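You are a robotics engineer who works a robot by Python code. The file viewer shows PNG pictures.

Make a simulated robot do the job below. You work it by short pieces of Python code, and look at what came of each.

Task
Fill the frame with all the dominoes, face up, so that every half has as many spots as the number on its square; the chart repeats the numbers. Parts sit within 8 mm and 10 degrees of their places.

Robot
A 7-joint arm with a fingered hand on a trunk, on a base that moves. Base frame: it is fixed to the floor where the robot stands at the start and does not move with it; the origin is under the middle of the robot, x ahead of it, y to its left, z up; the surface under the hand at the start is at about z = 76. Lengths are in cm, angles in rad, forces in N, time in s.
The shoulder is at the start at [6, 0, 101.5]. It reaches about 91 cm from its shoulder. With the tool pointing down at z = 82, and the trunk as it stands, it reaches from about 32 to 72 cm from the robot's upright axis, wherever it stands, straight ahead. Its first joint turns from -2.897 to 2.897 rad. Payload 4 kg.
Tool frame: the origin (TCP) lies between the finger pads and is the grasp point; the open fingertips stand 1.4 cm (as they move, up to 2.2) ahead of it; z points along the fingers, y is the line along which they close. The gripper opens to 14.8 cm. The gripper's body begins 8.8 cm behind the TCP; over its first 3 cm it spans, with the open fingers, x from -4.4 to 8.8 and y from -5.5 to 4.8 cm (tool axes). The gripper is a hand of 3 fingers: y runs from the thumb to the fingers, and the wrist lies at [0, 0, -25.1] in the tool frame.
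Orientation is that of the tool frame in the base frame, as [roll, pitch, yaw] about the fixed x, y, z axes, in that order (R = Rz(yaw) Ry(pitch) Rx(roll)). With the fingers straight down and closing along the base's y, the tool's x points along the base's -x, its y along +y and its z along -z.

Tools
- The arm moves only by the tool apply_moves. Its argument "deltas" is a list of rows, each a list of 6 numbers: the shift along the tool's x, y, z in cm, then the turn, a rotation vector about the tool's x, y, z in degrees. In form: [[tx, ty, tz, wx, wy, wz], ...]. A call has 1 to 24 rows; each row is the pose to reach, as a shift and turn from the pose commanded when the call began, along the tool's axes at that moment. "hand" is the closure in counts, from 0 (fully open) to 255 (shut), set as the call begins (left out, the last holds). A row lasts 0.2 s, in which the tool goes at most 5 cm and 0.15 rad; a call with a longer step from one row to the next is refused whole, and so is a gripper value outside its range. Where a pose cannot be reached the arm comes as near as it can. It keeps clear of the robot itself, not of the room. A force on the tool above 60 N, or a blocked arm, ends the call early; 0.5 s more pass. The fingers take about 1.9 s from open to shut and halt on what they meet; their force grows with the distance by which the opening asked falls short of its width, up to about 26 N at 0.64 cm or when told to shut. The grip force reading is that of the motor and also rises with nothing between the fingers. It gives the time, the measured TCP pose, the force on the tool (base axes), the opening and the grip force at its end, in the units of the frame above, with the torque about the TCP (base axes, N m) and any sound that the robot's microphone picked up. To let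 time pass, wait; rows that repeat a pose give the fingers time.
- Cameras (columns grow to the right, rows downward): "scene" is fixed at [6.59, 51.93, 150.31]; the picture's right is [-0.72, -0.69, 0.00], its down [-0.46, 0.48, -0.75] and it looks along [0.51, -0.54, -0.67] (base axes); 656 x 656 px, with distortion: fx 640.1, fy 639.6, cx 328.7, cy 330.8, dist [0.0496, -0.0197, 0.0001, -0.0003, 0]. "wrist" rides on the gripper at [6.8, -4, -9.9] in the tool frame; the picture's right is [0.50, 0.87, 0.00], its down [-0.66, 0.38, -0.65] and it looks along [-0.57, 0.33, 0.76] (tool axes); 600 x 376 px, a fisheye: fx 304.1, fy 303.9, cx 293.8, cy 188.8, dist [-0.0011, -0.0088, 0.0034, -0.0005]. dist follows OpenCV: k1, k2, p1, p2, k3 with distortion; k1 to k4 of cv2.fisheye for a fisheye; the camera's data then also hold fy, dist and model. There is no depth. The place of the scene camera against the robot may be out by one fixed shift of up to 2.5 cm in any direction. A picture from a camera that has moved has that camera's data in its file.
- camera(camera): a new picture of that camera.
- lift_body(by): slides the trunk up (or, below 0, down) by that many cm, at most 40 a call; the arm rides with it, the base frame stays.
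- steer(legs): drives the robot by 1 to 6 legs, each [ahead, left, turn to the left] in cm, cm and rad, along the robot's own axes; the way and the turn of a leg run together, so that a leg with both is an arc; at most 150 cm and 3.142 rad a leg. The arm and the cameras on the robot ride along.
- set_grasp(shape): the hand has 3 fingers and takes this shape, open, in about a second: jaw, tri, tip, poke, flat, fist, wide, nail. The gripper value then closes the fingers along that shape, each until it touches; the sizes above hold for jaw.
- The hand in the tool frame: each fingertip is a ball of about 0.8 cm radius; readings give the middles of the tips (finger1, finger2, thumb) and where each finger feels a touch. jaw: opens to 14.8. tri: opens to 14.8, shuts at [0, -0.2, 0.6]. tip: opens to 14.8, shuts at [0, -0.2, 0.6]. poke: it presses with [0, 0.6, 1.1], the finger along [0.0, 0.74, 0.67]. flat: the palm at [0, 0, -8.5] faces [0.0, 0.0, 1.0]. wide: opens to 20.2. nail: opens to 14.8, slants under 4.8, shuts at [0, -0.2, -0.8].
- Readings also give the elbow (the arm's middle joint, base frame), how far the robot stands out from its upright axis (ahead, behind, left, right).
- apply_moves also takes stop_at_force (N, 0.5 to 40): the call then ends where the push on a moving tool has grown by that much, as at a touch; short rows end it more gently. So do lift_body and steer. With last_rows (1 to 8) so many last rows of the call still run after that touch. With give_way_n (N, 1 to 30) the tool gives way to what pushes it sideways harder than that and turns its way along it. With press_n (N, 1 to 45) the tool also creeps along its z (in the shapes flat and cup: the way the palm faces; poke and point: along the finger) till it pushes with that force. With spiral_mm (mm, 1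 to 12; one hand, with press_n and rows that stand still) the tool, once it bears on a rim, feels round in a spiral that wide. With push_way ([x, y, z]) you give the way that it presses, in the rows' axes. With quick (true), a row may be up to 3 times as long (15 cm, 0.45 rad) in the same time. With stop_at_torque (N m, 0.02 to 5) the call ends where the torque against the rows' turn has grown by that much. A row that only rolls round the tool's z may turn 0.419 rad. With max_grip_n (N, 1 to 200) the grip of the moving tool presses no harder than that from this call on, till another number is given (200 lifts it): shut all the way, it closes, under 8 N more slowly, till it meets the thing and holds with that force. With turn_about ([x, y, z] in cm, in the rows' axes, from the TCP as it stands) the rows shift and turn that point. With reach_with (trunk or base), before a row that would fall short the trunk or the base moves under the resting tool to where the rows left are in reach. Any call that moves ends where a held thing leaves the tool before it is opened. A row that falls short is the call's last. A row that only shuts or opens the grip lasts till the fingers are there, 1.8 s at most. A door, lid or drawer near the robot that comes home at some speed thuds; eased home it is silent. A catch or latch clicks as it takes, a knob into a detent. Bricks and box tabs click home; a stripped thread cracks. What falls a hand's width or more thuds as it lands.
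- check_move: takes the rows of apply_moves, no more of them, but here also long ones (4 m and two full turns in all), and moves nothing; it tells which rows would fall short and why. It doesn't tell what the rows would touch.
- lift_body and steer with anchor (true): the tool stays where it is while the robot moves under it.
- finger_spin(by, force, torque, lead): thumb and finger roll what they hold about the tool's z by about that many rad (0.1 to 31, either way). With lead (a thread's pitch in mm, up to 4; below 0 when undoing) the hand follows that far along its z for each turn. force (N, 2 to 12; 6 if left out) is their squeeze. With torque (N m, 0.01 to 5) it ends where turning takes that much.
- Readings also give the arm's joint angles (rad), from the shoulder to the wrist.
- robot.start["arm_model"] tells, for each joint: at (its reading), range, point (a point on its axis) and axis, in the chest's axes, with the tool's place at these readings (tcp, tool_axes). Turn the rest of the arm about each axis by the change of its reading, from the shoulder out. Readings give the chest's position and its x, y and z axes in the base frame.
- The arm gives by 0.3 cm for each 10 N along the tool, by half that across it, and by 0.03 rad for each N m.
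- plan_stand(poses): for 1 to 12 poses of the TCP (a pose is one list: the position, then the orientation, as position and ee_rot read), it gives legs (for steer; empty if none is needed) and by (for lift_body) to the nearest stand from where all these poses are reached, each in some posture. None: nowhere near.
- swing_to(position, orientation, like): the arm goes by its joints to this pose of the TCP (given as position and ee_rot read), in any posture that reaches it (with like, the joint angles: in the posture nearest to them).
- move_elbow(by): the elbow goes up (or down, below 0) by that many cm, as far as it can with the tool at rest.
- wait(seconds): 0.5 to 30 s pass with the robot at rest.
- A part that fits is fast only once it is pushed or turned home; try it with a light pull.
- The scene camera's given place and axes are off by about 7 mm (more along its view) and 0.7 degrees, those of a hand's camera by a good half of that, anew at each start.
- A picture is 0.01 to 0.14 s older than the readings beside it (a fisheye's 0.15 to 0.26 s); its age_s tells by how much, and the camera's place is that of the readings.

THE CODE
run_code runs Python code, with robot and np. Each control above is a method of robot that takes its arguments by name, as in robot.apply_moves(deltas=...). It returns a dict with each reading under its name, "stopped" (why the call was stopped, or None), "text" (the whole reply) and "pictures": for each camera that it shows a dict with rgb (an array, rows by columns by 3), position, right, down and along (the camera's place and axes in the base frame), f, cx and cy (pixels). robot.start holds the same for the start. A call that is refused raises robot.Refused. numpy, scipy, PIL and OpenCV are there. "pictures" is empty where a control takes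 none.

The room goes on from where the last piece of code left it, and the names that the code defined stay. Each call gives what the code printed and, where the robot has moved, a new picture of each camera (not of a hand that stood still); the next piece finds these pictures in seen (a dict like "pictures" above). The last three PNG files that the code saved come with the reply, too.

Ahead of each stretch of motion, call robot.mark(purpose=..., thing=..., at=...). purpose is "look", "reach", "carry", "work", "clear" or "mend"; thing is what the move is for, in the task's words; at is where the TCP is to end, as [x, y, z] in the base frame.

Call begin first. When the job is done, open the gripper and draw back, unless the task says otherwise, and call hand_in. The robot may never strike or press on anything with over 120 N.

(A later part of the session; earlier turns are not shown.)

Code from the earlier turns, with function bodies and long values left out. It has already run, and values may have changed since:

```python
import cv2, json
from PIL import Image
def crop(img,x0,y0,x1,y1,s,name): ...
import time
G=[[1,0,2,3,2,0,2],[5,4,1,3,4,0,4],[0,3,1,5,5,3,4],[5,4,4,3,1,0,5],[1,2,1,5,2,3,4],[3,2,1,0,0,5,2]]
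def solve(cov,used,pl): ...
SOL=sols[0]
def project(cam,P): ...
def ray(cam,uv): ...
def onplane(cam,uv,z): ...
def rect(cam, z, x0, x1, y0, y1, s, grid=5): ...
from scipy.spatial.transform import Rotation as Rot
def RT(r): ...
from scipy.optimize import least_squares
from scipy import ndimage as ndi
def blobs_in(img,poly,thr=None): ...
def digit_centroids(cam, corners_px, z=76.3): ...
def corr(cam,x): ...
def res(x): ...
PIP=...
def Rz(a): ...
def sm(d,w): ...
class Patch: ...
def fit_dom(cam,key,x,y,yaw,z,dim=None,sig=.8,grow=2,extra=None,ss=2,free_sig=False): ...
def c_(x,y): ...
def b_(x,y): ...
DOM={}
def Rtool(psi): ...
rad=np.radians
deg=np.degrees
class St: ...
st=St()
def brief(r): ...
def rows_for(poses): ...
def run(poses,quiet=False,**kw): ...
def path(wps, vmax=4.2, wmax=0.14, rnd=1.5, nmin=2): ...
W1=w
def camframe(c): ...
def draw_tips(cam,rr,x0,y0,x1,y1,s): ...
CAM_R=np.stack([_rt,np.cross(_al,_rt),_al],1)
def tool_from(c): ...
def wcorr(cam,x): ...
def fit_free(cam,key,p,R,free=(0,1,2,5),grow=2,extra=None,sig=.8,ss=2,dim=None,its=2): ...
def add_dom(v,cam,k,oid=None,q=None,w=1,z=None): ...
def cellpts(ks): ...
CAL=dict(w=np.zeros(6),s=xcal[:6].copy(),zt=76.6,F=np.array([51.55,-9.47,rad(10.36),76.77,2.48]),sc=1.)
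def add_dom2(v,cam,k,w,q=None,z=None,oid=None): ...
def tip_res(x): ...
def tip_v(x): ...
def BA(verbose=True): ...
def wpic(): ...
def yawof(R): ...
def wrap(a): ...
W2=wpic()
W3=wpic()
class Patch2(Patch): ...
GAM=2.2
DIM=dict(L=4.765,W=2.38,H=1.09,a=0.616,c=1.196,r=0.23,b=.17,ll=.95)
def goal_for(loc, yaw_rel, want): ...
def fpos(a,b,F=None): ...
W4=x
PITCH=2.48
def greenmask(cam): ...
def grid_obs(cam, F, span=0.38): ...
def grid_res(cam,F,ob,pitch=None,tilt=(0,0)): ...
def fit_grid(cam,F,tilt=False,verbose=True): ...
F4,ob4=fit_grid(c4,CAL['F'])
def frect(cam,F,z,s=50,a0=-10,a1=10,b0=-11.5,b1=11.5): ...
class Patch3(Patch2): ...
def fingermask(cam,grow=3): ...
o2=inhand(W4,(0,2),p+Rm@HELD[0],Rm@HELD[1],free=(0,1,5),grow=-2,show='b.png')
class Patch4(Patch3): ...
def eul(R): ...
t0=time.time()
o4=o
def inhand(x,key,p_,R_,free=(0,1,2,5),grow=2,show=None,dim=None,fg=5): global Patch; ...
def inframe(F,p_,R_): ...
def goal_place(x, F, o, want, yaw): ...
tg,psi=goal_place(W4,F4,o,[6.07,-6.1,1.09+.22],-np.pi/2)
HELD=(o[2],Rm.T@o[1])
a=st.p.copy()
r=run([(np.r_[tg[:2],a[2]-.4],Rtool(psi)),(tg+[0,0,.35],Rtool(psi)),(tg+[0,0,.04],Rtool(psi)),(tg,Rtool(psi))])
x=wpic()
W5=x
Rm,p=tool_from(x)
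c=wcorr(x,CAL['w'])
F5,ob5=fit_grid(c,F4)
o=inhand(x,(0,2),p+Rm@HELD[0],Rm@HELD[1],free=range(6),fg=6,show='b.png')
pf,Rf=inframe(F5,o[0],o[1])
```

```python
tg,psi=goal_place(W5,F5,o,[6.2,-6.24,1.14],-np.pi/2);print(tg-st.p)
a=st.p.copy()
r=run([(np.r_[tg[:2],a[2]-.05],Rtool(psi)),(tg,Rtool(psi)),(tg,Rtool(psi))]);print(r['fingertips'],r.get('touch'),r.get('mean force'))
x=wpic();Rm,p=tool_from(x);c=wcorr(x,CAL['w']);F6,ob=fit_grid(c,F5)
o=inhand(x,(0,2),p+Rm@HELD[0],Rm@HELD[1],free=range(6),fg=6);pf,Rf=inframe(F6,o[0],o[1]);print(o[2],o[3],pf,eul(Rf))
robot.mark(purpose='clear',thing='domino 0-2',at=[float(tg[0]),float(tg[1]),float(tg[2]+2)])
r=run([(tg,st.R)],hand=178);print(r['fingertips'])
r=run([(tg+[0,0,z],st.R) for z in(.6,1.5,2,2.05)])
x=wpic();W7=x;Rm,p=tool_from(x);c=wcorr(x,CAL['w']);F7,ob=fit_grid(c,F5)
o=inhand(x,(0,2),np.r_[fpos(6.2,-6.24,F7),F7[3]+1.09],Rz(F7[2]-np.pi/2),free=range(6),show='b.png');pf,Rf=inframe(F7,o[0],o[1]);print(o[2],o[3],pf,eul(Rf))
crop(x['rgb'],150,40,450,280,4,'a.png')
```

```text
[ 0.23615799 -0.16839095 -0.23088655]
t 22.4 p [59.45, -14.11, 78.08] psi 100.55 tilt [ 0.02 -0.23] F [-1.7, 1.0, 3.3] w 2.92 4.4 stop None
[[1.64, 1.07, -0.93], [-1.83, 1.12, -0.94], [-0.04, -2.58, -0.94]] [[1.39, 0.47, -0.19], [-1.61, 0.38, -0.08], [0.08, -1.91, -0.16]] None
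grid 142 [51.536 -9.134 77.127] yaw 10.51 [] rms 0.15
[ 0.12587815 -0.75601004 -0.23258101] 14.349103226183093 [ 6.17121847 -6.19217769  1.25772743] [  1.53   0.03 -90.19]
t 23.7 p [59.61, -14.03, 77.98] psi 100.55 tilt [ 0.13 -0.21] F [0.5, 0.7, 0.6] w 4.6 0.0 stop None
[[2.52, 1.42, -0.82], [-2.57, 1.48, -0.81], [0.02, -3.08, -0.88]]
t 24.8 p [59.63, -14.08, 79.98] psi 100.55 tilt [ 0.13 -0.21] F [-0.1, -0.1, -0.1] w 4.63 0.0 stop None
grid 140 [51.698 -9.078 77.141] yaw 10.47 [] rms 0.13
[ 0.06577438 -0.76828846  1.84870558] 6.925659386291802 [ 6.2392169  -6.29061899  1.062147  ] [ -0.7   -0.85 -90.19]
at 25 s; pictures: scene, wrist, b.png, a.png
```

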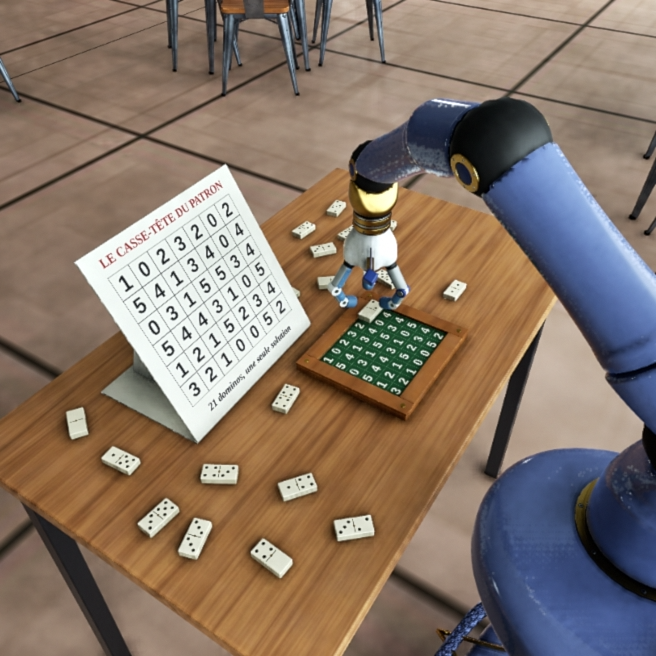

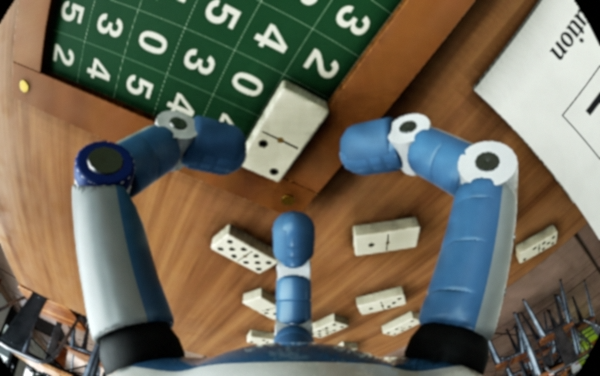

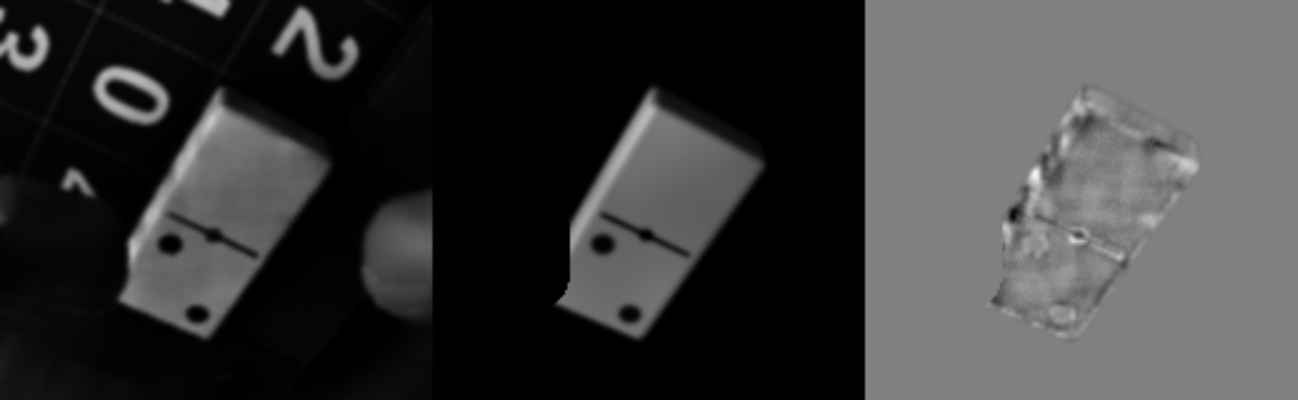

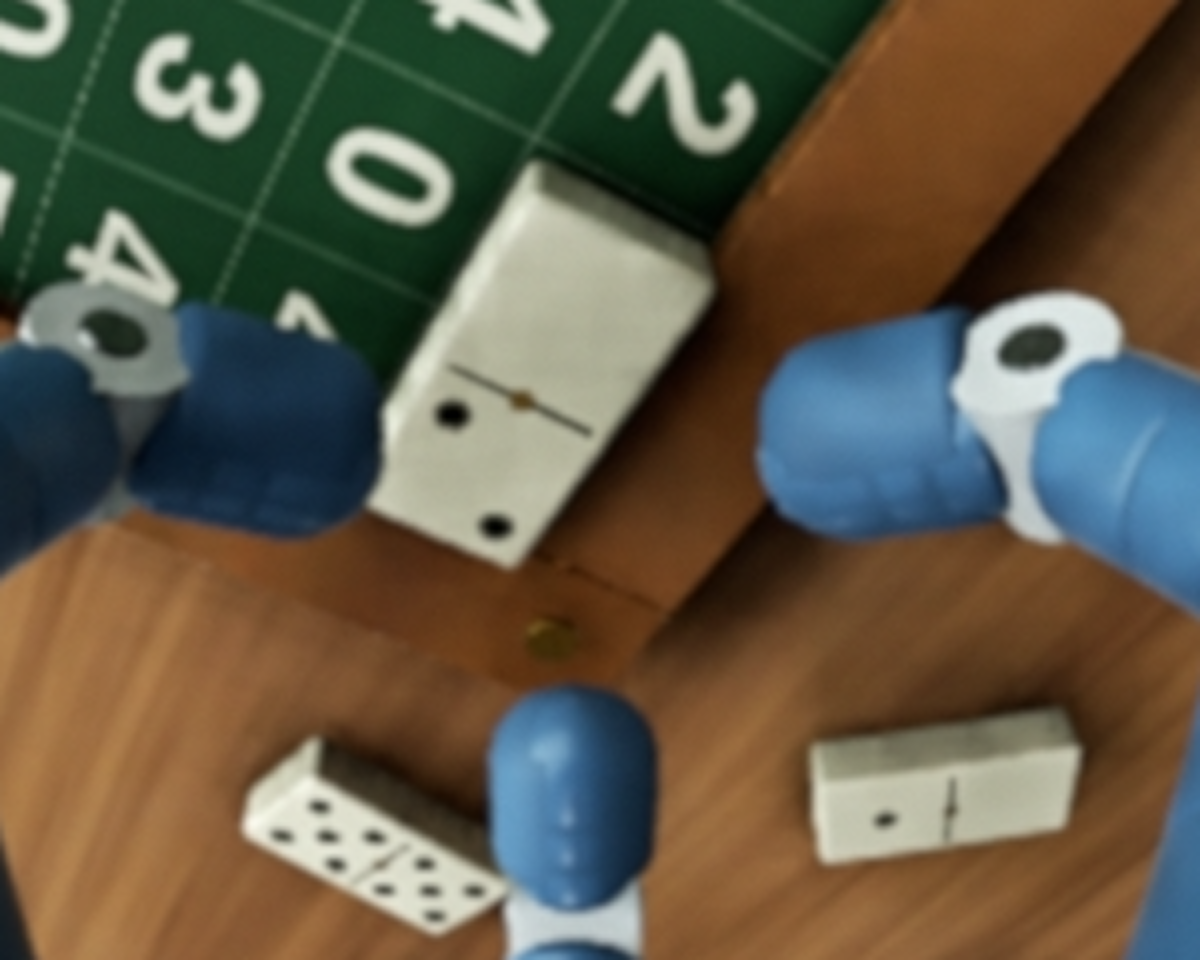

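```python
DIM=dict(L=4.77,W=2.385,H=1.07,a=0.616,c=1.196,r=0.23,b=.17,ll=.95)
FW=np.array([51.62,-9.11,rad(10.45),77.10])
def prep(cam):
    if 'Y' not in cam:
        cam['Y']=((cam['rgb'].astype(np.float32)/255)**2.2).mean(2);cam['fm']=fingermask(cam,2).astype(np.float32)
    return cam
def feats(cam,key,p,R,search=.0):
    prep(cam);s=.04;u=np.arange(-2.8,2.801,s);v=np.arange(-1.6,1.601,s);U,V=np.meshgrid(u,v,indexing='ij')
    def topx(a,b): return project(cam,np.stack([a,b,0*a],-1)@R.T+p)
    uv=topx(U,V).astype(np.float32);Y=cv2.remap(cam['Y'],uv[...,0],uv[...,1],cv2.INTER_LINEAR);ok=cv2.remap(cam['fm'],uv[...,0],uv[...,1],cv2.INTER_LINEAR)>.9
    Ys=cv2.GaussianBlur(Y,(0,0),1.)
    cl=cv2.morphologyEx(Ys,cv2.MORPH_CLOSE,cv2.getStructuringElement(cv2.MORPH_ELLIPSE,(19,19)));d=np.clip(1-Y/(cl+1e-3),0,1)*ok
    pips=[(sg*DIM['c']+i*DIM['a'],j*DIM['a']) for sg,n in zip((-1,1),key) for i,j in PIP[n]]
    sh=np.zeros(2)
    if search>0:
        T=np.zeros_like(d)
        for a,b in pips: T+=np.hypot(U-a,V-b)<.22
        T+=(abs(U)<.06)*(abs(V)<.95)*1.5+(np.hypot(U,V)<.14)*1.5;ins=(abs(U)<2.2)&(abs(V)<1.03);T=(T-T[ins].mean())*ins
        n=int(search/s);cc=cv2.matchTemplate(np.pad(d.astype(np.float32),n),cv2.GaussianBlur(T.astype(np.float32),(0,0),1.),cv2.TM_CCORR)
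        sh=(np.array(np.unravel_index(cc.argmax(),cc.shape))-n)*s
    out=[]
    for (a,b),rw,wt in [(q,.36,1.) for q in pips]+[((0,0),.22,.5)]:
        c=np.array([a,b])+sh;good=True
        for it in range(5):
            m=np.hypot(U-c[0],V-c[1])<rw;w=np.clip(d-.3,0,None)*m
            if w.sum()<(12 if wt==1 else 2): good=False;break
            c=np.array([(w*U).sum(),(w*V).sum()])/w.sum()
        if good and ok[np.hypot(U-c[0],V-c[1])<rw-.04].all() and np.hypot(*(c-[a,b]-sh))<.25:
            out.append((a,b,0,wt,*topx(c[0],c[1])))
    for b in(-.8,-.65,-.5,-.35,.35,.5,.65,.8):
        m=(abs(V-b-sh[1])<.075)&(abs(U-sh[0])<.22)
        if not ok[m].all(): continue
        pr=(d*m).sum(1)/np.maximum(m.sum(1),1)
        if pr.max()<.16: continue
        w=np.clip(pr-.45*pr.max(),0,None);out.append((0,b,1,.5,*topx((w*u).sum()/w.sum(),np.float64(b+sh[1]))))
    return np.array(out).reshape(-1,6)
def feat_res(cam,ob,p,R):
    o=(cam['position']-p)@R;D=ray(cam,ob[:,4:])@R;P=o+D*(-o[2]/D[:,2:]);e=(P[:,:2]-ob[:,:2])*ob[:,3:4];e[ob[:,2]==1,1]=0
    return e.ravel()/.008
def fit_feat(cam,key,p,R,prior=(0,0,0),search=.45):
    # prior: sd of z, roll/pitch (0 = fixed)
    p0,R0=np.array(p,float),R;x=np.zeros(6);sd=np.array([1,1,max(prior[0],1e-4),max(prior[1],1e-5),max(prior[2],1e-5),.1])
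    def ap(x): return p0+x[:3],Rz(x[5])@R0@Rot.from_rotvec([x[3],x[4],0]).as_matrix()
    for it in range(3):
        ob=feats(cam,key,*ap(x),search if it==0 else 0)
        if len(ob)<2: return None
        o=least_squares(lambda y:np.r_[feat_res(cam,ob,*ap(y*sd)),y],x/sd,loss='soft_l1',f_scale=1.5);x=o.x*sd
    cov=np.sqrt(np.diag(np.linalg.inv(o.jac.T@o.jac)))*sd
    return dict(p=ap(x)[0],R=ap(x)[1],n=int((ob[:,2]==0).sum()),nl=int((ob[:,2]==1).sum()),rms=float(np.sqrt(np.mean(o.fun[:-6]**2))*.008),sd=cov,ob=ob)
def show(f,F=None):
    if f is None: return 'none'
    p,R=(f['p'],f['R']) if F is None else inframe(F,f['p'],f['R'])
    return '%s %s n=%d+%d rms %.3f sd %s'%(p.round(3),eul(R),f['n'],f['nl'],f['rms'],np.r_[f['sd'][:3],deg(f['sd'][3:])].round(2))
c=wcorr(W7,CAL['w'])
for pr in((0,0,0),(.3,0,0)):
    print(show(fit_feat(c,(0,2),np.r_[fpos(6.1,-6.1,F7),F7[3]+1.07],Rz(F7[2]-np.pi/2),pr),F7))
for x in(W1,W2,W3):
    c=wcorr(x,CAL['w']);print(show(fit_feat(c,(0,2),[42.1,9.3,76.95],Rz(rad(24.7)),(.3,0,0))),show(fit_feat(c,(1,4),np.r_[DOM[(1,4)][:2],76.95],Rz(DOM[(1,4)][2]),(.3,0,0))))
c=wcorr(W5,CAL['w']);Rm,p=tool_from(W5)
f=fit_feat(c,(0,2),p+Rm@[0,-.68,-.05],Rz(F5[2]-np.pi/2),(.2,.04,.01));print(show(f,F5),Rm.T@(f['p']-p))
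c=wcorr(W7,CAL['w'])
for k in[(5,5),(0,1),(1,3)]: print(k,show(fit_feat(c,k,np.r_[DOM[k][:2],76.95],Rz(DOM[k][2]),(.3,0,0))),DOM[k])
print(st.p,tool_from(W7)[1])
```

```text
[ 6.242 -6.291  1.07 ] [  0.    -0.   -90.15] n=3+8 rms 0.002 sd [0.01 0.   0.   0.   0.   0.3 ]
[ 6.227 -6.257  1.126] [ -0.    -0.   -90.16] n=3+8 rms 0.001 sd [0.02 0.03 0.05 0.   0.   0.29]
[42.119  9.33  76.941] [ 0.    0.   24.51] n=3+8 rms 0.002 sd [0.03 0.03 0.06 0.   0.   0.3 ] [43.063 19.315 76.989] [   0.      0.   -115.73] n=6+7 rms 0.013 sd [0.02 0.06 0.05 0.   0.   0.19]
[41.997  9.252 76.866] [-0.   -0.   24.48] n=3+8 rms 0.002 sd [0.02 0.03 0.05 0.   0.   0.29] [42.92  19.249 76.867] [   0.     -0.   -115.71] n=6+6 rms 0.015 sd [0.02 0.04 0.03 0.   0.   0.18]
[42.18   9.362 76.983] [-0.    0.   24.58] n=3+8 rms 0.001 sd [0.03 0.03 0.04 0.   0.   0.29] [43.114 19.395 76.99 ] [   0.      0.   -115.84] n=6+7 rms 0.013 sd [0.02 0.05 0.03 0.   0.   0.17]
[ 6.029 -6.129  1.217] [  0.22  -0.   -92.08] n=1+6 rms 0.001 sd [0.09 0.12 0.2  2.23 0.57 1.64] [ 0.00801041 -0.70640675 -0.05016706]
(5, 5) [ 63.669 -24.292  77.033] [-0.   -0.   -3.37] n=11+8 rms 0.005 sd [0.02 0.03 0.03 0.   0.   0.11] [ 63.42843614 -24.27017627  -0.06169792]
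(0, 1) [ 70.572 -16.354  77.081] [  -0.     -0.   -130.15] n=2+8 rms 0.003 sd [0.12 0.07 0.1  0.   0.   0.48] [ 70.41204796 -16.42090404  -2.2494619 ]
(1, 3) [ 78.92  -22.934  77.034] [-0.    0.   63.04] n=3+8 rms 0.004 sd [0.19 0.11 0.1  0.   0.   0.44] [ 78.72592648 -22.95744112   1.11003298]
[ 59.63414855 -14.09066821  80.01416749] [ 59.73917897 -14.04999262  80.05307895]
at 25 s; pictures: none, as the robot has not moved
```

```python
def prep(cam):
    if 'Y' not in cam:
        cam['Y']=((cam['rgb'].astype(np.float32)/255)**2.2).mean(2)
        im=cv2.GaussianBlur(cam['rgb'].astype(np.float32),(0,0),.8);m=(im[...,2]>im[...,0]*1.12+4)&(im[...,2]>im[...,1]+1)
        cam['fm']=(~ndi.binary_dilation(ndi.binary_opening(m,iterations=2),iterations=1)).astype(np.float32)
    return cam
ZD=76.95   # domino tops on the table
PLACED={(0,2):np.array([6.241,-6.291,rad(-90.15)])}
GR=np.array([0,-.67,-.2]);OPEN=183
def tgt_of(k):
    for a,b,kk in SOL:
        if kk==k:
            if G[a[0]][a[1]]!=k[0]: a,b=b,a
            A=np.array([2.5-a[0],3-a[1]])*PITCH;B=np.array([2.5-b[0],3-b[1]])*PITCH
            return np.r_[(A+B)/2,np.arctan2(*(B-A)[::-1])]
def ease(ps):
    # a short last step, so that the picture is taken at rest
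    (p1,R1),(p2,R2)=(ps[-2] if len(ps)>1 else (st.p,st.R)),ps[-1]
    return ps[:-1]+[(p2+(p1-p2)*.12,Rot.from_rotvec(Rot.from_matrix(R1@R2.T).as_rotvec()*.12).as_matrix()@R2),ps[-1]]
def run_long(ps,**kw):
    while len(ps)>24:
        n=min(24,len(ps)-3);r=run(ps[:n],quiet=True,**kw);ps=ps[n:]
        if r['stopped']: return r
    return run(ps,**kw)
def approach(k,psi,via=(),pre=(),zc=80.6,**kw):
    q=DOM[k];t=np.r_[q[:2],ZD]-Rtool(psi)@GR;st.k=k
    robot.mark(purpose='reach',thing='domino %d-%d'%k,at=[float(v) for v in t])
    d=t[:2]-(np.array(via[-1][:2]) if len(via) else st.p[:2]);u=d/np.linalg.norm(d);n=min(2.5,np.linalg.norm(d)/3)
    wp=list(via)+[[*(t[:2]-u*n),zc,psi],[*t[:2],t[2]+1.5,psi]]
    if st.p[2]<zc-.8 : wp=[[*st.p[:2],zc-.3,st.psi]]+wp
    r=run_long(list(pre)+ease(path(wp,rnd=1.2)),**kw);return look_dom()
def look_dom():
    k=st.k;x=wpic();c=wcorr(x,CAL['w']);Rm,p=tool_from(x);q=DOM[k];st.x=x
    f=fit_feat(c,k,np.r_[q[:2],ZD],Rz(q[2]),(.25,0,0),search=.7);print('feat',show(f))
    o=inhand(x,k,f['p'],f['R'],fg=3);print('edge',o[0].round(3),eul(o[1]),round(o[3],1))
    f=fit_feat(c,k,o[0],o[1],(.035,0,0),search=0);st.f=f;st.loc=Rm.T@(f['p']-p);st.rel=wrap(yawof(f['R'])-yawof(Rm))
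    print('in tool',st.loc.round(3),'rel yaw %.1f'%deg(st.rel),'cam tool-cmd',(p-st.p).round(2),'z cmd of top %.2f'%(st.p[2]-st.loc[2]))
    crop(x['rgb'],170,50,420,260,4,'a.png');return f
def descend(zc=None):
    d=wrap(2*st.rel)/2;tg,psi=goal_for(st.loc,d,GR)
    if zc is not None: tg[2]=zc
    Rg=Rtool(psi);a=st.p.copy();print('step',(tg-a).round(2),'%.1f'%deg(d))
    r=run([(np.r_[a[:2]*.3+tg[:2]*.7,a[2]-.35],Rtool(st.psi+.7*d)),(tg+[0,0,.45],Rg),(tg+[0,0,.06],Rg),(tg,Rg)],quiet=True)
def close(F=4):
    r=run([(st.p.copy(),st.R)],hand=255,max_grip_n=F,quiet=True)
    if r['grasp_force']<F*.6: r=robot.wait(seconds=.5)
    brief(r);print(r['fingertips'],r.get('touch'));return r
print(deg(DOM[(4,4)][2]),tgt_of((4,4)))
f=approach((4,4),DOM[(4,4)][2]+np.pi,hand=OPEN)
```

```text
-69.22861726375142 [ 2.48       -7.44        3.14159265]
t 27.1 p [55.86, 9.61, 78.19] psi 110.70 tilt [0.01 0.07] F [-0.4, 0.2, 0.3] w 4.16 0.0 stop None
feat [55.64   9.335 76.917] [ -0.     0.   -69.23] n=9+8 rms 0.003 sd [0.01 0.01 0.02 0.   0.   0.11]
edge [55.618  9.353 76.959] [ -0.     0.   -69.32] 8.7
in tool [-0.075 -0.387  1.284] rel yaw -179.9 cam tool-cmd [-0.21 -0.08 -0.04] z cmd of top 76.97
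at 27 s; pictures: scene, wrist, a.png
```

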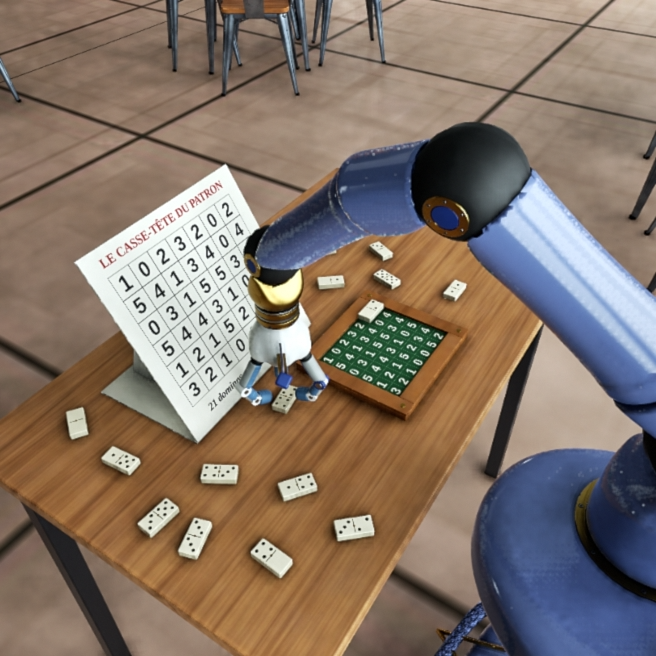

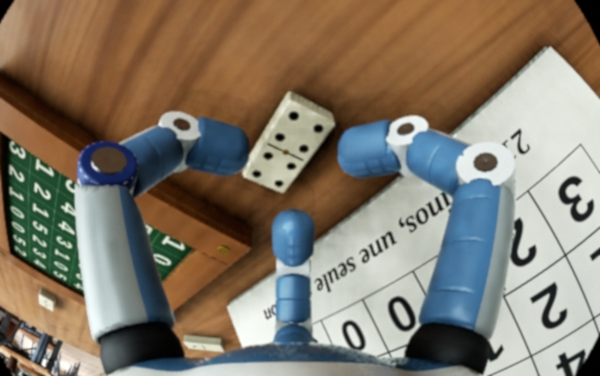

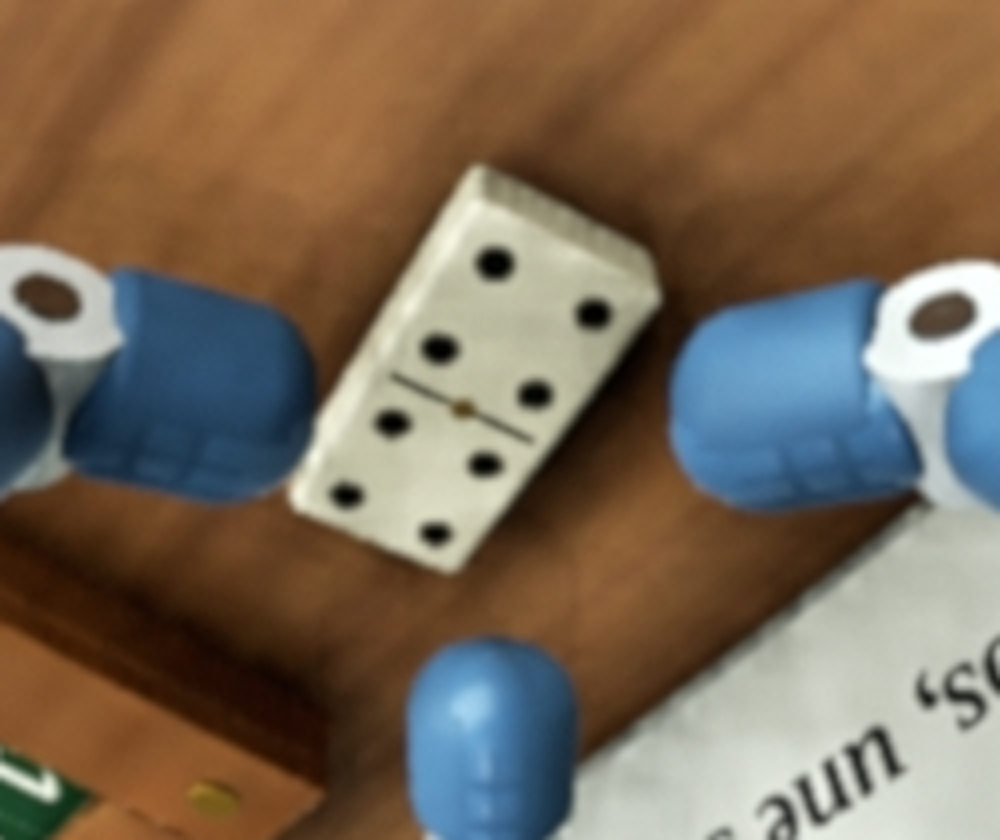

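```python
descend()
def check_low():
    x=wpic();c=wcorr(x,CAL['w']);Rm,p=tool_from(x);Rm_,p_=Rm,p
    o=inhand(x,st.k,p+Rm@GR,st.f['R'],fg=3);f=fit_feat(c,st.k,o[0],o[1],(.035,0,0),search=0)
    st.loc=Rm.T@(f['p']-p);st.rel=wrap(yawof(f['R'])-yawof(Rm));print('low: in tool',st.loc.round(3),'edge',o[2].round(3),'rel %.1f'%deg(st.rel),'cmd z %.2f'%st.p[2]);return st.loc
loc=check_low()
if abs(loc[2]-GR[2])<.12 and abs(loc[1]-GR[1])<.2:
    r=close()
    x=wpic();c=wcorr(x,CAL['w']);Rm,p=tool_from(x)
    f=fit_feat(c,st.k,p+Rm@loc,st.f['R'],(.2,0,0));print(show(f),Rm.T@(f['p']-p));crop(x['rgb'],170,50,420,260,4,'a.png')
```

```text
step [ 0.29  0.03 -1.48] 0.1
low: in tool [ 0.057 -0.8   -0.087] edge [ 0.073 -0.807 -0.112] rel 179.9 cmd z 76.77
t 29.2 p [56.29, 9.68, 76.86] psi 110.70 tilt [0.01 0.07] F [0.8, 0.1, 0.6] w 3.03 3.9 stop None
[[1.58, 1.08, -0.75], [-2.09, 1.24, -0.8], [0.09, -2.63, -0.85]] [[1.39, 0.31, -0.02], None, [0.01, -2.05, -0.32]]
[55.739  9.421 77.002] [ -0.     0.   -68.41] n=8+8 rms 0.004 sd [0.01 0.01 0.02 0.   0.   0.13] [ 0.0433195  -0.71671508 -0.1526924 ]
at 29 s; pictures: scene, wrist, a.png
```

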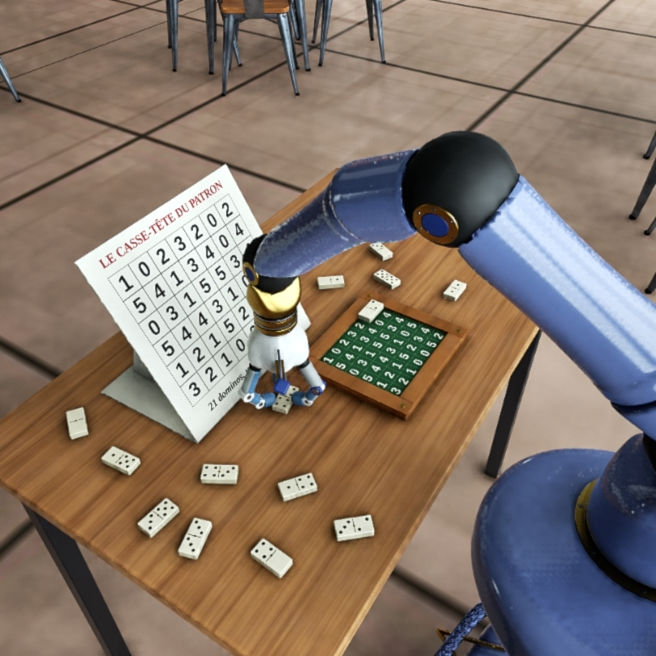

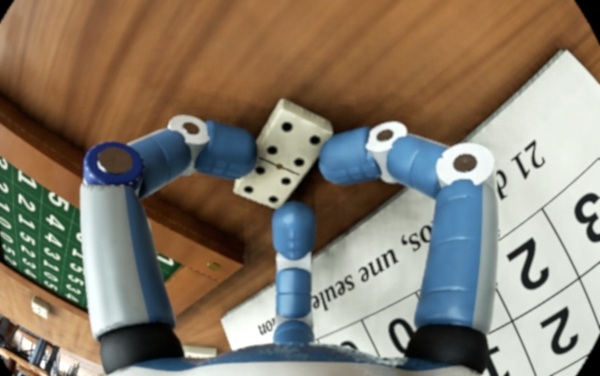

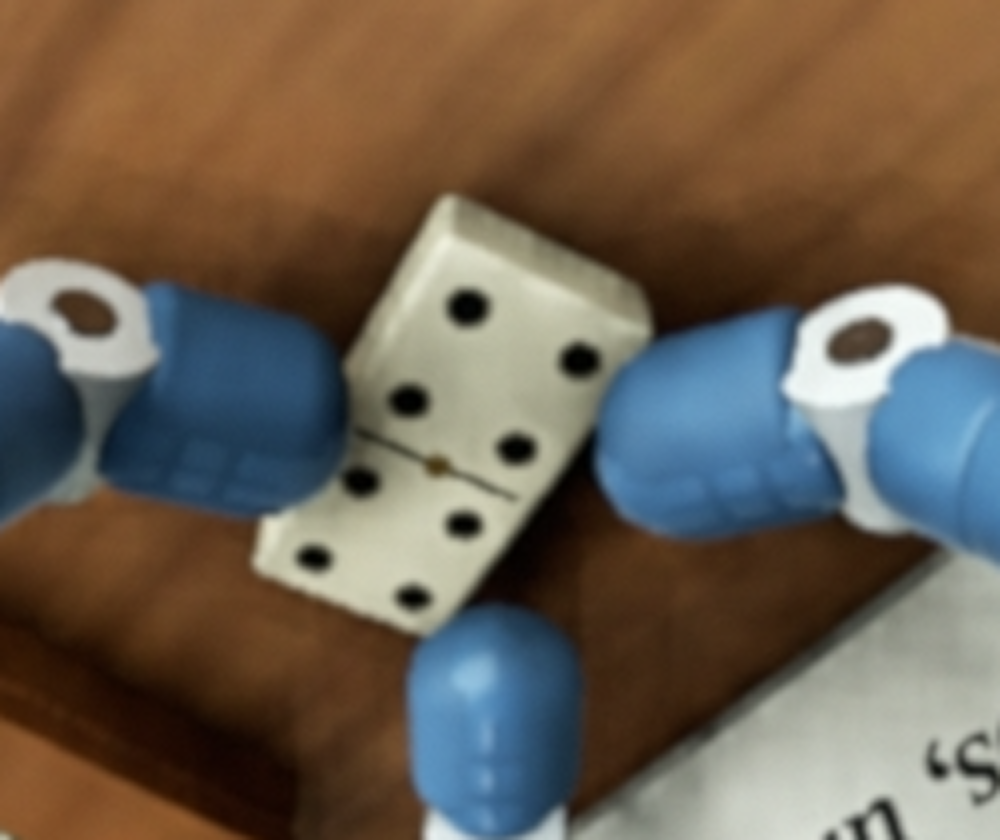

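```python
def held(x=None,prior=(.15,.05,.03),init=None):
    x=x or wpic();c=wcorr(x,CAL['w']);Rm,p=tool_from(x);st.x=x
    loc,Rl=init or (np.array([.03,-.7,-.06]),Rtool(0).T@Rz(np.pi*round(st.rel/np.pi)))
    f=fit_feat(c,st.k,p+Rm@loc,Rm@Rl,prior,search=.35)
    st.hl=Rm.T@(f['p']-p);st.hR=Rm.T@f['R'];st.hf=f
    print('held: in tool',st.hl.round(3),'rel',eul(Rtool(0)@st.hR),'n=%d+%d rms %.3f'%(f['n'],f['nl'],f['rms']),'sd',np.r_[f['sd'][:3],deg(f['sd'][3:])].round(2));return f
robot.mark(purpose='carry',thing='domino 4-4',at=[*[float(v) for v in fpos(2.65,-7.48,FW)],78.4])
r=run([(st.p+[0,0,z],st.R) for z in(0,.05,.35,.8,1.0)]);print(r['fingertips'],r.get('touch'))
f=held();crop(st.x['rgb'],170,50,420,260,4,'a.png')
```

```text
t 30.7 p [56.32, 9.55, 77.87] psi 110.70 tilt [0.01 0.07] F [-0.4, 0.2, -0.6] w 2.7 4.3 stop None
[[1.54, 1.09, -0.91], [-1.71, 1.14, -0.9], [0.01, -2.53, -0.78]] [[1.22, 0.4, -0.12], [-1.53, 0.32, -0.02], [0.2, -2.01, -0.11]]
held: in tool [ 0.055 -0.813 -0.169] rel [   5.2     0.82 -178.9 ] n=8+7 rms 0.003 sd [0.02 0.02 0.04 0.43 0.39 0.15]
at 31 s; pictures: scene, wrist, a.png
```

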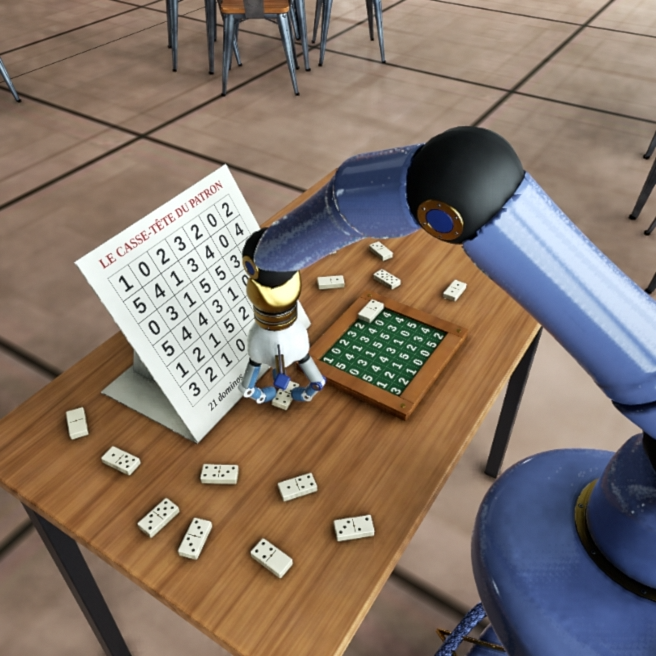

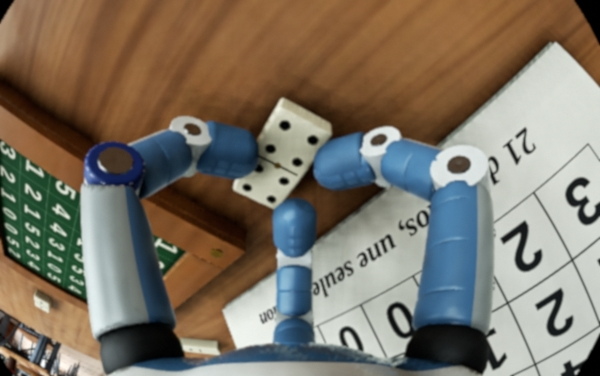

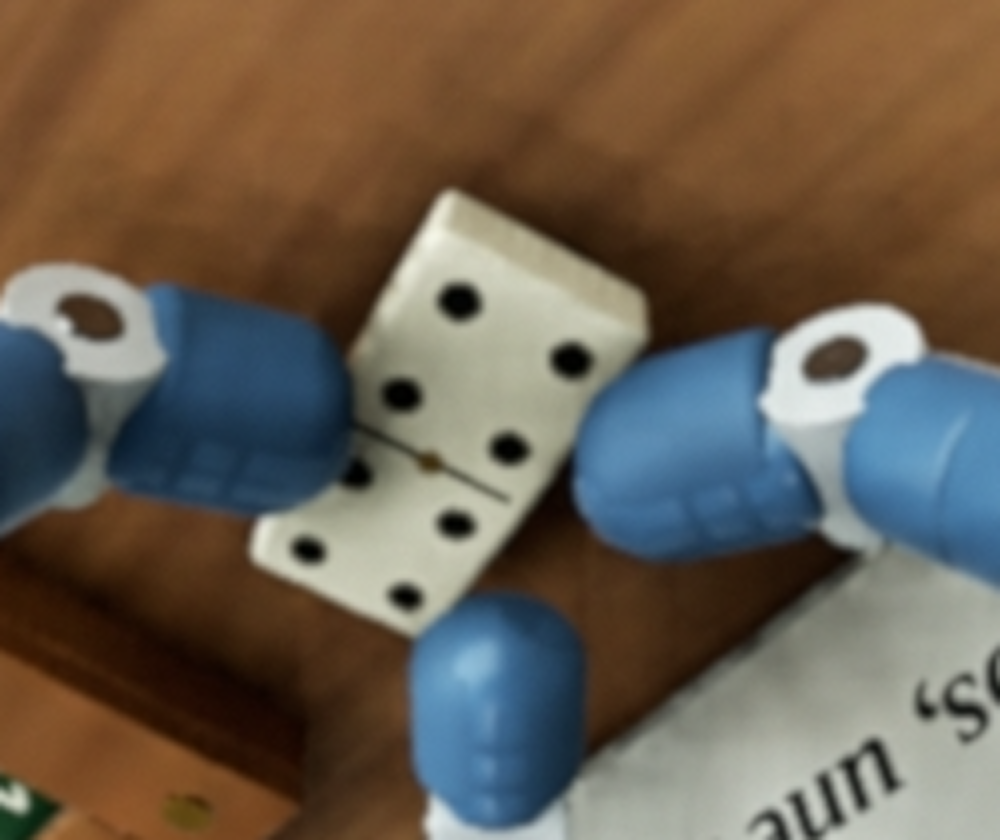

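```python
def carry(want,psi_near,via=(),zc=80.6,lift=True):
    # want: (a,b,yaw) in frame axes
    Rl=st.hR;yaw_now=yawof(st.R@Rl);psi=st.psi+wrap(FW[2]+want[2]-yaw_now)
    per=np.pi if st.k[0]==st.k[1] else 2*np.pi;psi+=per*np.round((psi_near-psi)/per)
    t=np.r_[fpos(want[0],want[1],FW),FW[3]+2.6]-Rtool(psi)@st.hl
    d=t[:2]-(np.array(via[-1][:2]) if len(via) else st.p[:2]);u=d/np.linalg.norm(d);n=min(2.5,np.linalg.norm(d)/3)
    wp=list(via)+[[*(t[:2]-u*n),zc,psi],[*t,psi]]
    if st.p[2]<zc-.8: wp=[[*st.p[:2],zc-.4,st.psi]]+wp
    r=run_long(ease(path(wp,vmax=3.5,rnd=1.2)));print(r['fingertips'],r.get('touch'));return look_frame()
def fit_placed(c,F,keys=None,update=False):
    out={}
    for k,q in PLACED.items():
        if keys is not None and k not in keys: continue
        P=np.r_[fpos(q[0],q[1],F),F[3]+DIM['H']];uv=project(c,P)
        if not(10<uv[0]<590 and 5<uv[1]<350): continue
        try: f=fit_feat(c,k,P,Rz(F[2]+q[2]),(0,0,0),search=.25)
        except Exception as e: f=None
        if f is not None and f['n']>=2:
            pf,Rf=inframe(F,f['p'],f['R']);out[k]=np.r_[pf[:2],yawof(Rf)],f
            print('  ',k,pf[:2].round(2),'yaw %.1f'%deg(yawof(Rf)),'moved',(pf[:2]-q[:2]).round(2),'%.1f'%deg(wrap(yawof(Rf)-q[2])),'n=%d+%d rms %.3f'%(f['n'],f['nl'],f['rms']))
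    return out
def look_frame(with_held=True):
    x=wpic();c=wcorr(x,CAL['w']);st.x=x;st.c=c
    st.F,ob=fit_grid(c,FW)
    if with_held:
        f=held(x,prior=(.1,.04,.02),init=(st.hl,st.hR));pf,Rf=inframe(st.F,f['p'],f['R']);st.pf,st.Rf=pf,Rf;print('held in frame',pf.round(3),eul(Rf))
    st.seenp=fit_placed(c,st.F)
    crop(x['rgb'],60,0,540,330,3,'a.png')
look=carry([2.66-.2,-7.485+.18,np.pi],rad(190))
```

```text
t 34.0 p [55.18, -15.09, 79.6] psi -170.74 tilt [0.05 0.04] F [0.8, 1.6, 0.3] w 2.65 4.0 stop None
[[1.54, 0.93, -0.84], [-1.76, 1.06, -0.9], [0.01, -2.53, -0.78]] [[1.18, 0.3, -0.07], [-1.65, 0.4, -0.11], [0.35, -2.02, 0.0]]
grid 235 [51.635 -9.125 76.913] yaw 10.45 [] rms 0.23
held: in tool [ 0.069 -0.821 -0.146] rel [   3.73    0.56 -178.94] n=8+6 rms 0.003 sd [0.02 0.02 0.04 0.42 0.35 0.14]
held in frame [ 2.309 -7.311  2.722] [ 3.89  0.56 -0.09]
   (0, 2) [ 6.4  -6.23] yaw -93.5 moved [0.16 0.06] -3.4 n=2+6 rms 0.015
at 34 s; pictures: scene, wrist, a.png
```

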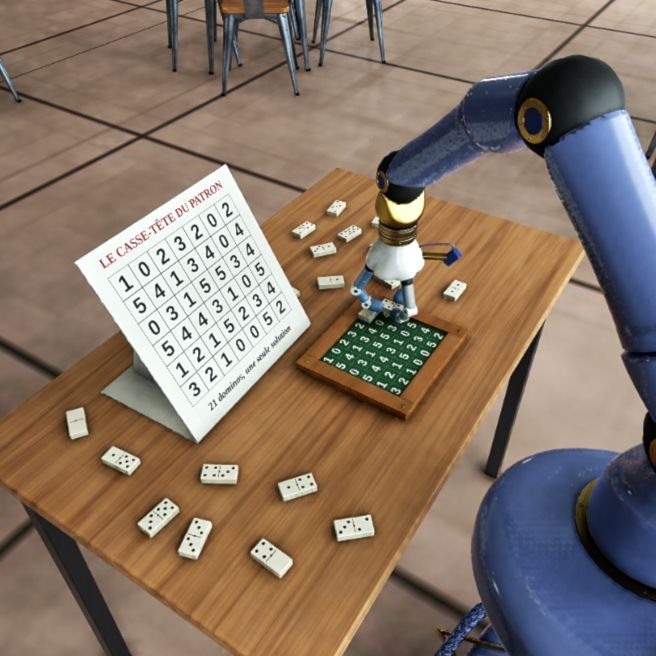

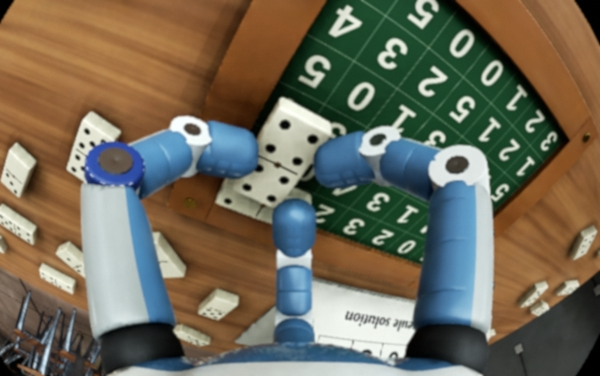

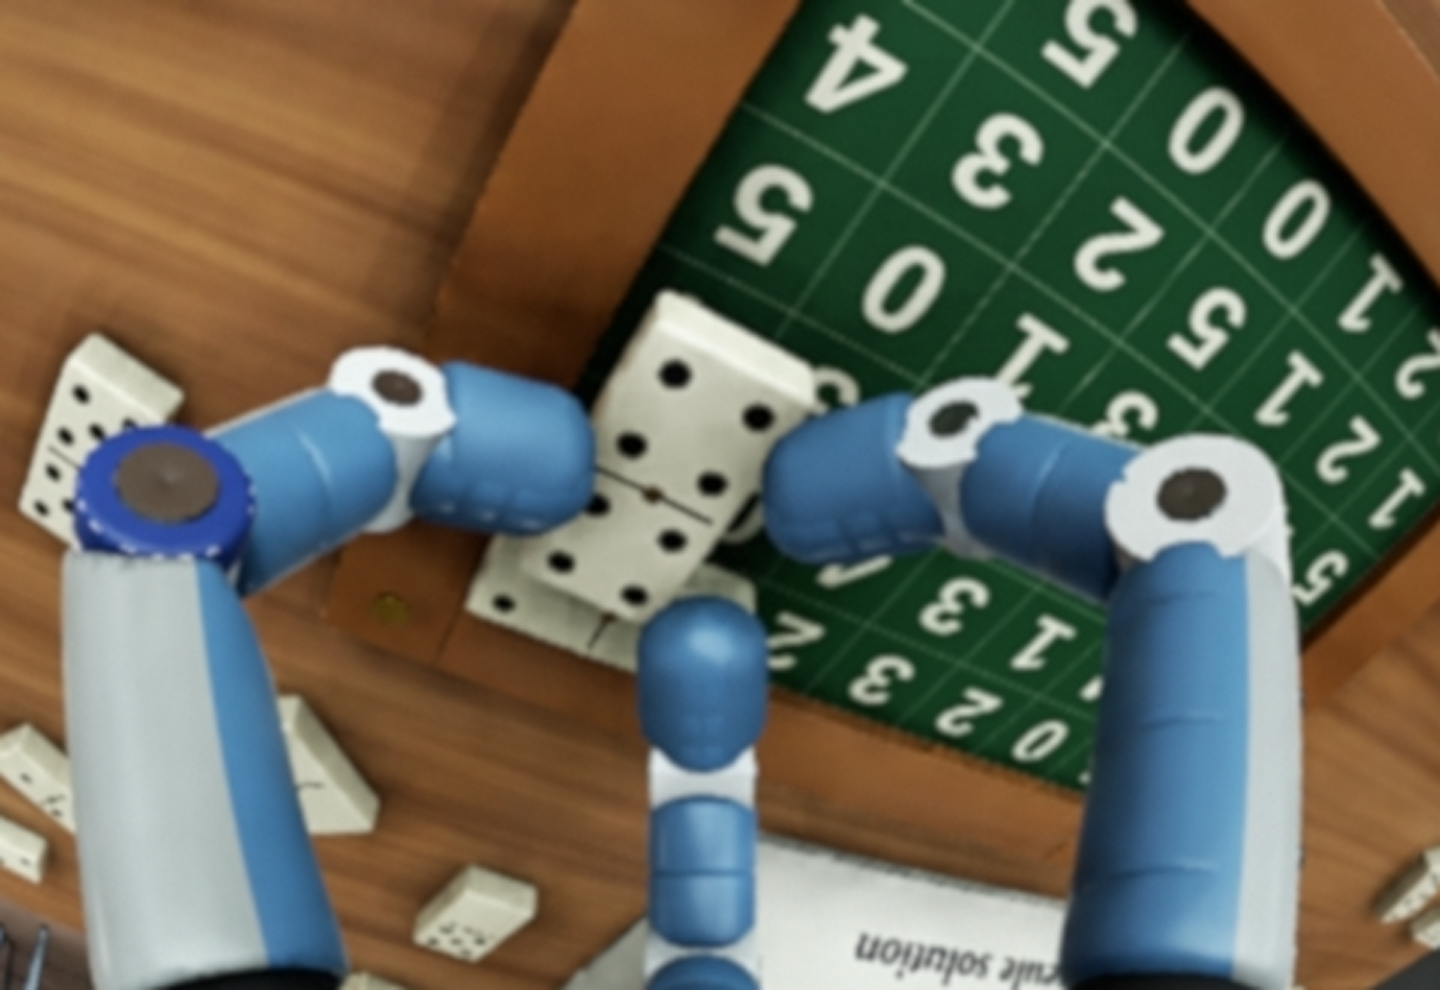

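```python
W8=st.x
GV=[]
for x in(W4,W5,W7,W8):
    c=wcorr(x,CAL['w']);F_,ob=fit_grid(c,FW,True);GV.append((x,ob))
def cal_grid():
    n=len(GV)
    def res(v):
        out=[]
        for i,(x,ob) in enumerate(GV):
            c=corr(wcorr(x,np.r_[CAL['w'][:3],v[:3]]),v[7+6*i:13+6*i]);out.append(grid_res(c,v[3:7],ob)/.2)
        out.append((v[7:].reshape(-1,6)/[.08,.08,.08,.001,.001,.001]).ravel());out.append((v[:3]-CAL['w'][3:])/.004)
        return np.concatenate(out)
    o=least_squares(res,np.r_[CAL['w'][3:],FW,np.zeros(6*n)],loss='soft_l1',x_scale='jac');print(o.x[:7].round(4),deg(o.x[5]));print(o.x[7:].reshape(-1,6).round(4),np.sqrt(np.mean(o.fun**2)));return o.x
v=cal_grid()
wnew=np.r_[CAL['w'][:3],v[:3]]
c=wcorr(W8,wnew);F_,ob=fit_grid(c,FW);fit_grid(c,FW,True)
Rm,p=tool_from(W8);f=fit_feat(c,(4,4),p+Rm@st.hl,Rm@st.hR,(.1,.04,.02),search=.2);print(show(f,F_),Rm.T@(f['p']-p))
fit_placed(c,F_);Image.fromarray(frect(c,F_,1.07)).save('a.png')
```

```text
grid 162 [51.644 -9.094 77.13 ] yaw 10.37 [-0.26  0.13] rms 0.13
grid 148 [51.603 -9.148 76.971] yaw 10.46 [-0.26  0.04] rms 0.13
grid 140 [51.702 -9.082 77.095] yaw 10.44 [-0.39  0.01] rms 0.12
grid 235 [51.634 -9.132 76.923] yaw 10.41 [-0.14 -0.12] rms 0.20
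[-0.0048  0.0018  0.0022 51.6542 -9.0669  0.181  77.0323] 10.370076070548745
[[-0.0165 -0.0246 -0.0891  0.0003 -0.0003  0.0007]
 [ 0.0346  0.0322  0.0683  0.0002  0.0003 -0.0005]
 [-0.0648 -0.048  -0.0683  0.0007  0.0004 -0.0002]
 [ 0.0386  0.0387  0.0892  0.0004 -0.0016  0.0001]] 0.770868755098631
grid 237 [51.595 -9.107 76.929] yaw 10.34 [] rms 0.20
grid 236 [51.596 -9.111 76.934] yaw 10.36 [-0.03  0.09] rms 0.19
[ 2.33  -7.311  2.685] [ 3.98  0.71 -0.04] n=8+6 rms 0.003 sd [0.02 0.02 0.04 0.42 0.35 0.14] [ 0.09759108 -0.80131032 -0.12598508]
   (0, 2) [ 6.37 -6.24] yaw -93.6 moved [0.13 0.05] -3.4 n=2+6 rms 0.014
at 34 s; pictures: a.png
```

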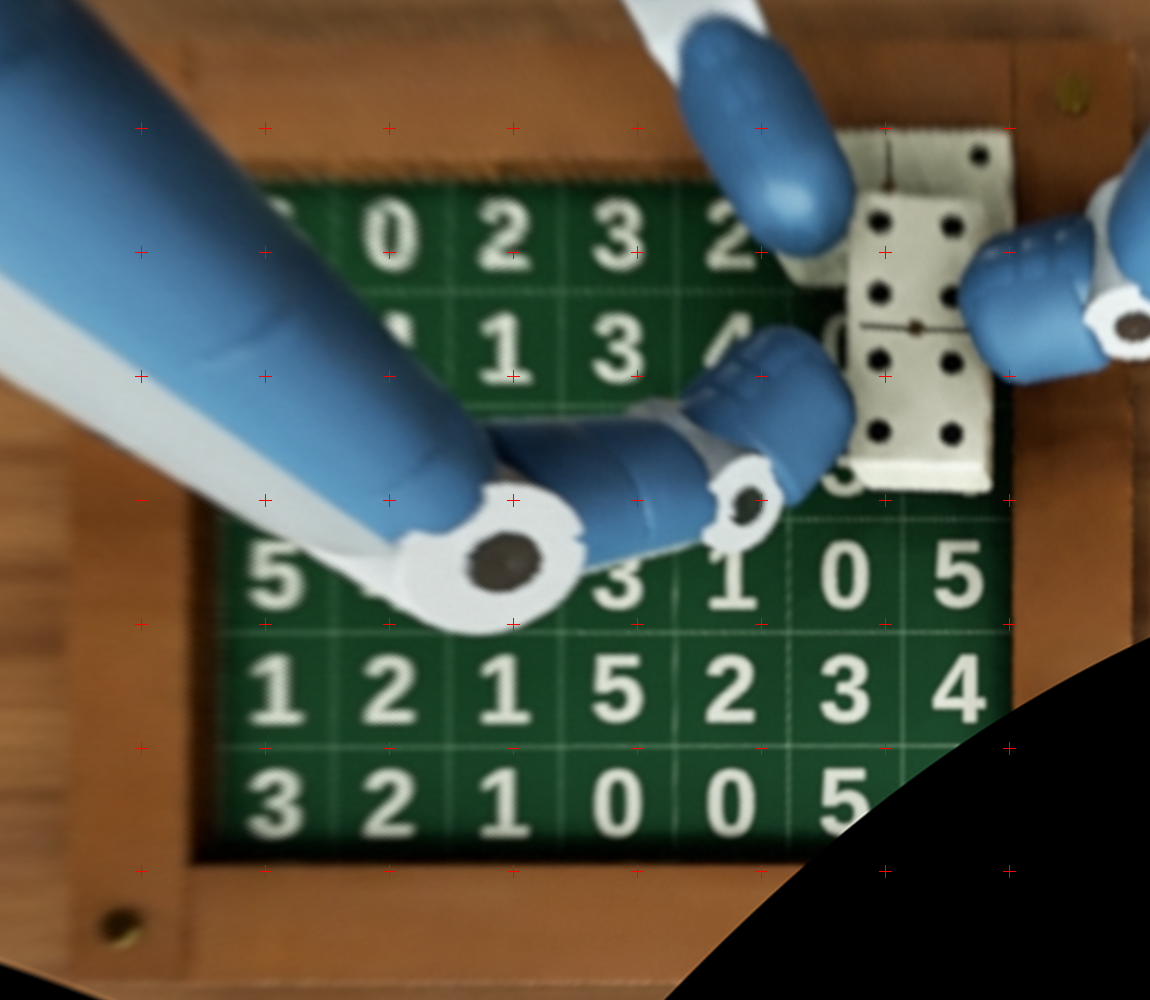

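```python
wnew[:3]+=CAM_R.T@(-np.array([.029,.02,.02]));CAL['w']=wnew;FW=np.array([51.64,-9.08,rad(10.38),77.03])
def look_frame(with_held=True,x=None,placed=True):
    x=x or wpic();c=wcorr(x,CAL['w']);st.x=x;st.c=c
    st.F,ob=fit_grid(c,FW)
    if with_held:
        f=held(x,prior=(.1,.04,.02),init=(st.hl,st.hR));pf,Rf=inframe(st.F,f['p'],f['R']);st.pf,st.Rf=pf,Rf;print('held in frame',pf.round(3),eul(Rf),'mid',(pf-Rf[:,2]*.55)[:2].round(3))
    if placed: st.seenp=fit_placed(c,st.F)
    crop(x['rgb'],60,0,540,330,3,'a.png')
def pose_for(want,z):
    # tool pose that puts the held domino's middle at want=(a,b,yaw), its top at z over the felt
    d=wrap(2*(want[2]-yawof(st.Rf)))/2;psi=st.psi+d;mid=st.pf-st.Rf[:,2]*.55
    shift=Rz(st.F[2])@np.r_[np.array(want[:2])-mid[:2],z-st.pf[2]]
    return st.p+shift+(st.R-Rtool(psi))@st.hl,psi
def lower(want,margin,z,zs=None):
    zs=zs or z+.04
    w0=[want[0]+margin[0],want[1]+margin[1],want[2]];p0_,psi=pose_for(w0,zs);p1_,_=pose_for(want,z);Rg=Rtool(psi);a=st.p.copy()
    print('step',(p0_-a).round(2),(p1_-p0_).round(2),'%.1f'%deg(psi-st.psi))
    ps=[np.r_[p0_[:2],a[2]-.15],np.r_[p0_[:2],(a[2]+p0_[2])/2-.05],p0_+[0,0,.12],p0_*.75+p1_*.25,p0_*.15+p1_*.85,p1_,p1_]
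    r=run([(q,Rg) for q in ps]);print(r['fingertips'],r.get('touch'),r.get('mean force'));look_frame(placed=False)
look_frame(x=W8,placed=False)
lower([2.66,-7.485,np.pi],[-.2,.18],1.2,1.3)
```

```text
grid 237 [51.627 -9.122 76.949] yaw 10.34 [] rms 0.20
held: in tool [ 0.066 -0.82  -0.142] rel [   3.84    0.69 -179.01] n=8+6 rms 0.003 sd [0.02 0.02 0.04 0.42 0.35 0.14]
held in frame [ 2.332 -7.31   2.682] [ 3.99  0.68 -0.05] mid [ 2.326 -7.272]
step [ 0.14 -0.01 -1.38] [ 0.23 -0.14 -0.1 ] 0.1
t 35.5 p [55.42, -15.15, 78.11] psi -170.86 tilt [-0.01  0.09] F [-3.7, 0.1, 3.5] w 2.71 4.3 stop None
[[1.54, 0.93, -0.84], [-1.76, 1.06, -0.9], [0.01, -2.53, -0.78]] [[1.32, 0.32, -0.04], [-1.79, 0.59, -0.08], [0.39, -1.97, -0.12]] None
grid 233 [51.584 -9.131 77.141] yaw 10.44 [] rms 0.23
held: in tool [ 0.12  -0.82  -0.154] rel [   3.58    0.69 -178.68] n=8+7 rms 0.004 sd [0.02 0.02 0.04 0.43 0.36 0.16]
held in frame [ 2.587 -7.563  1.267] [3.68 0.79 0.14] mid [ 2.58  -7.528]
at 36 s; pictures: scene, wrist, a.png
```

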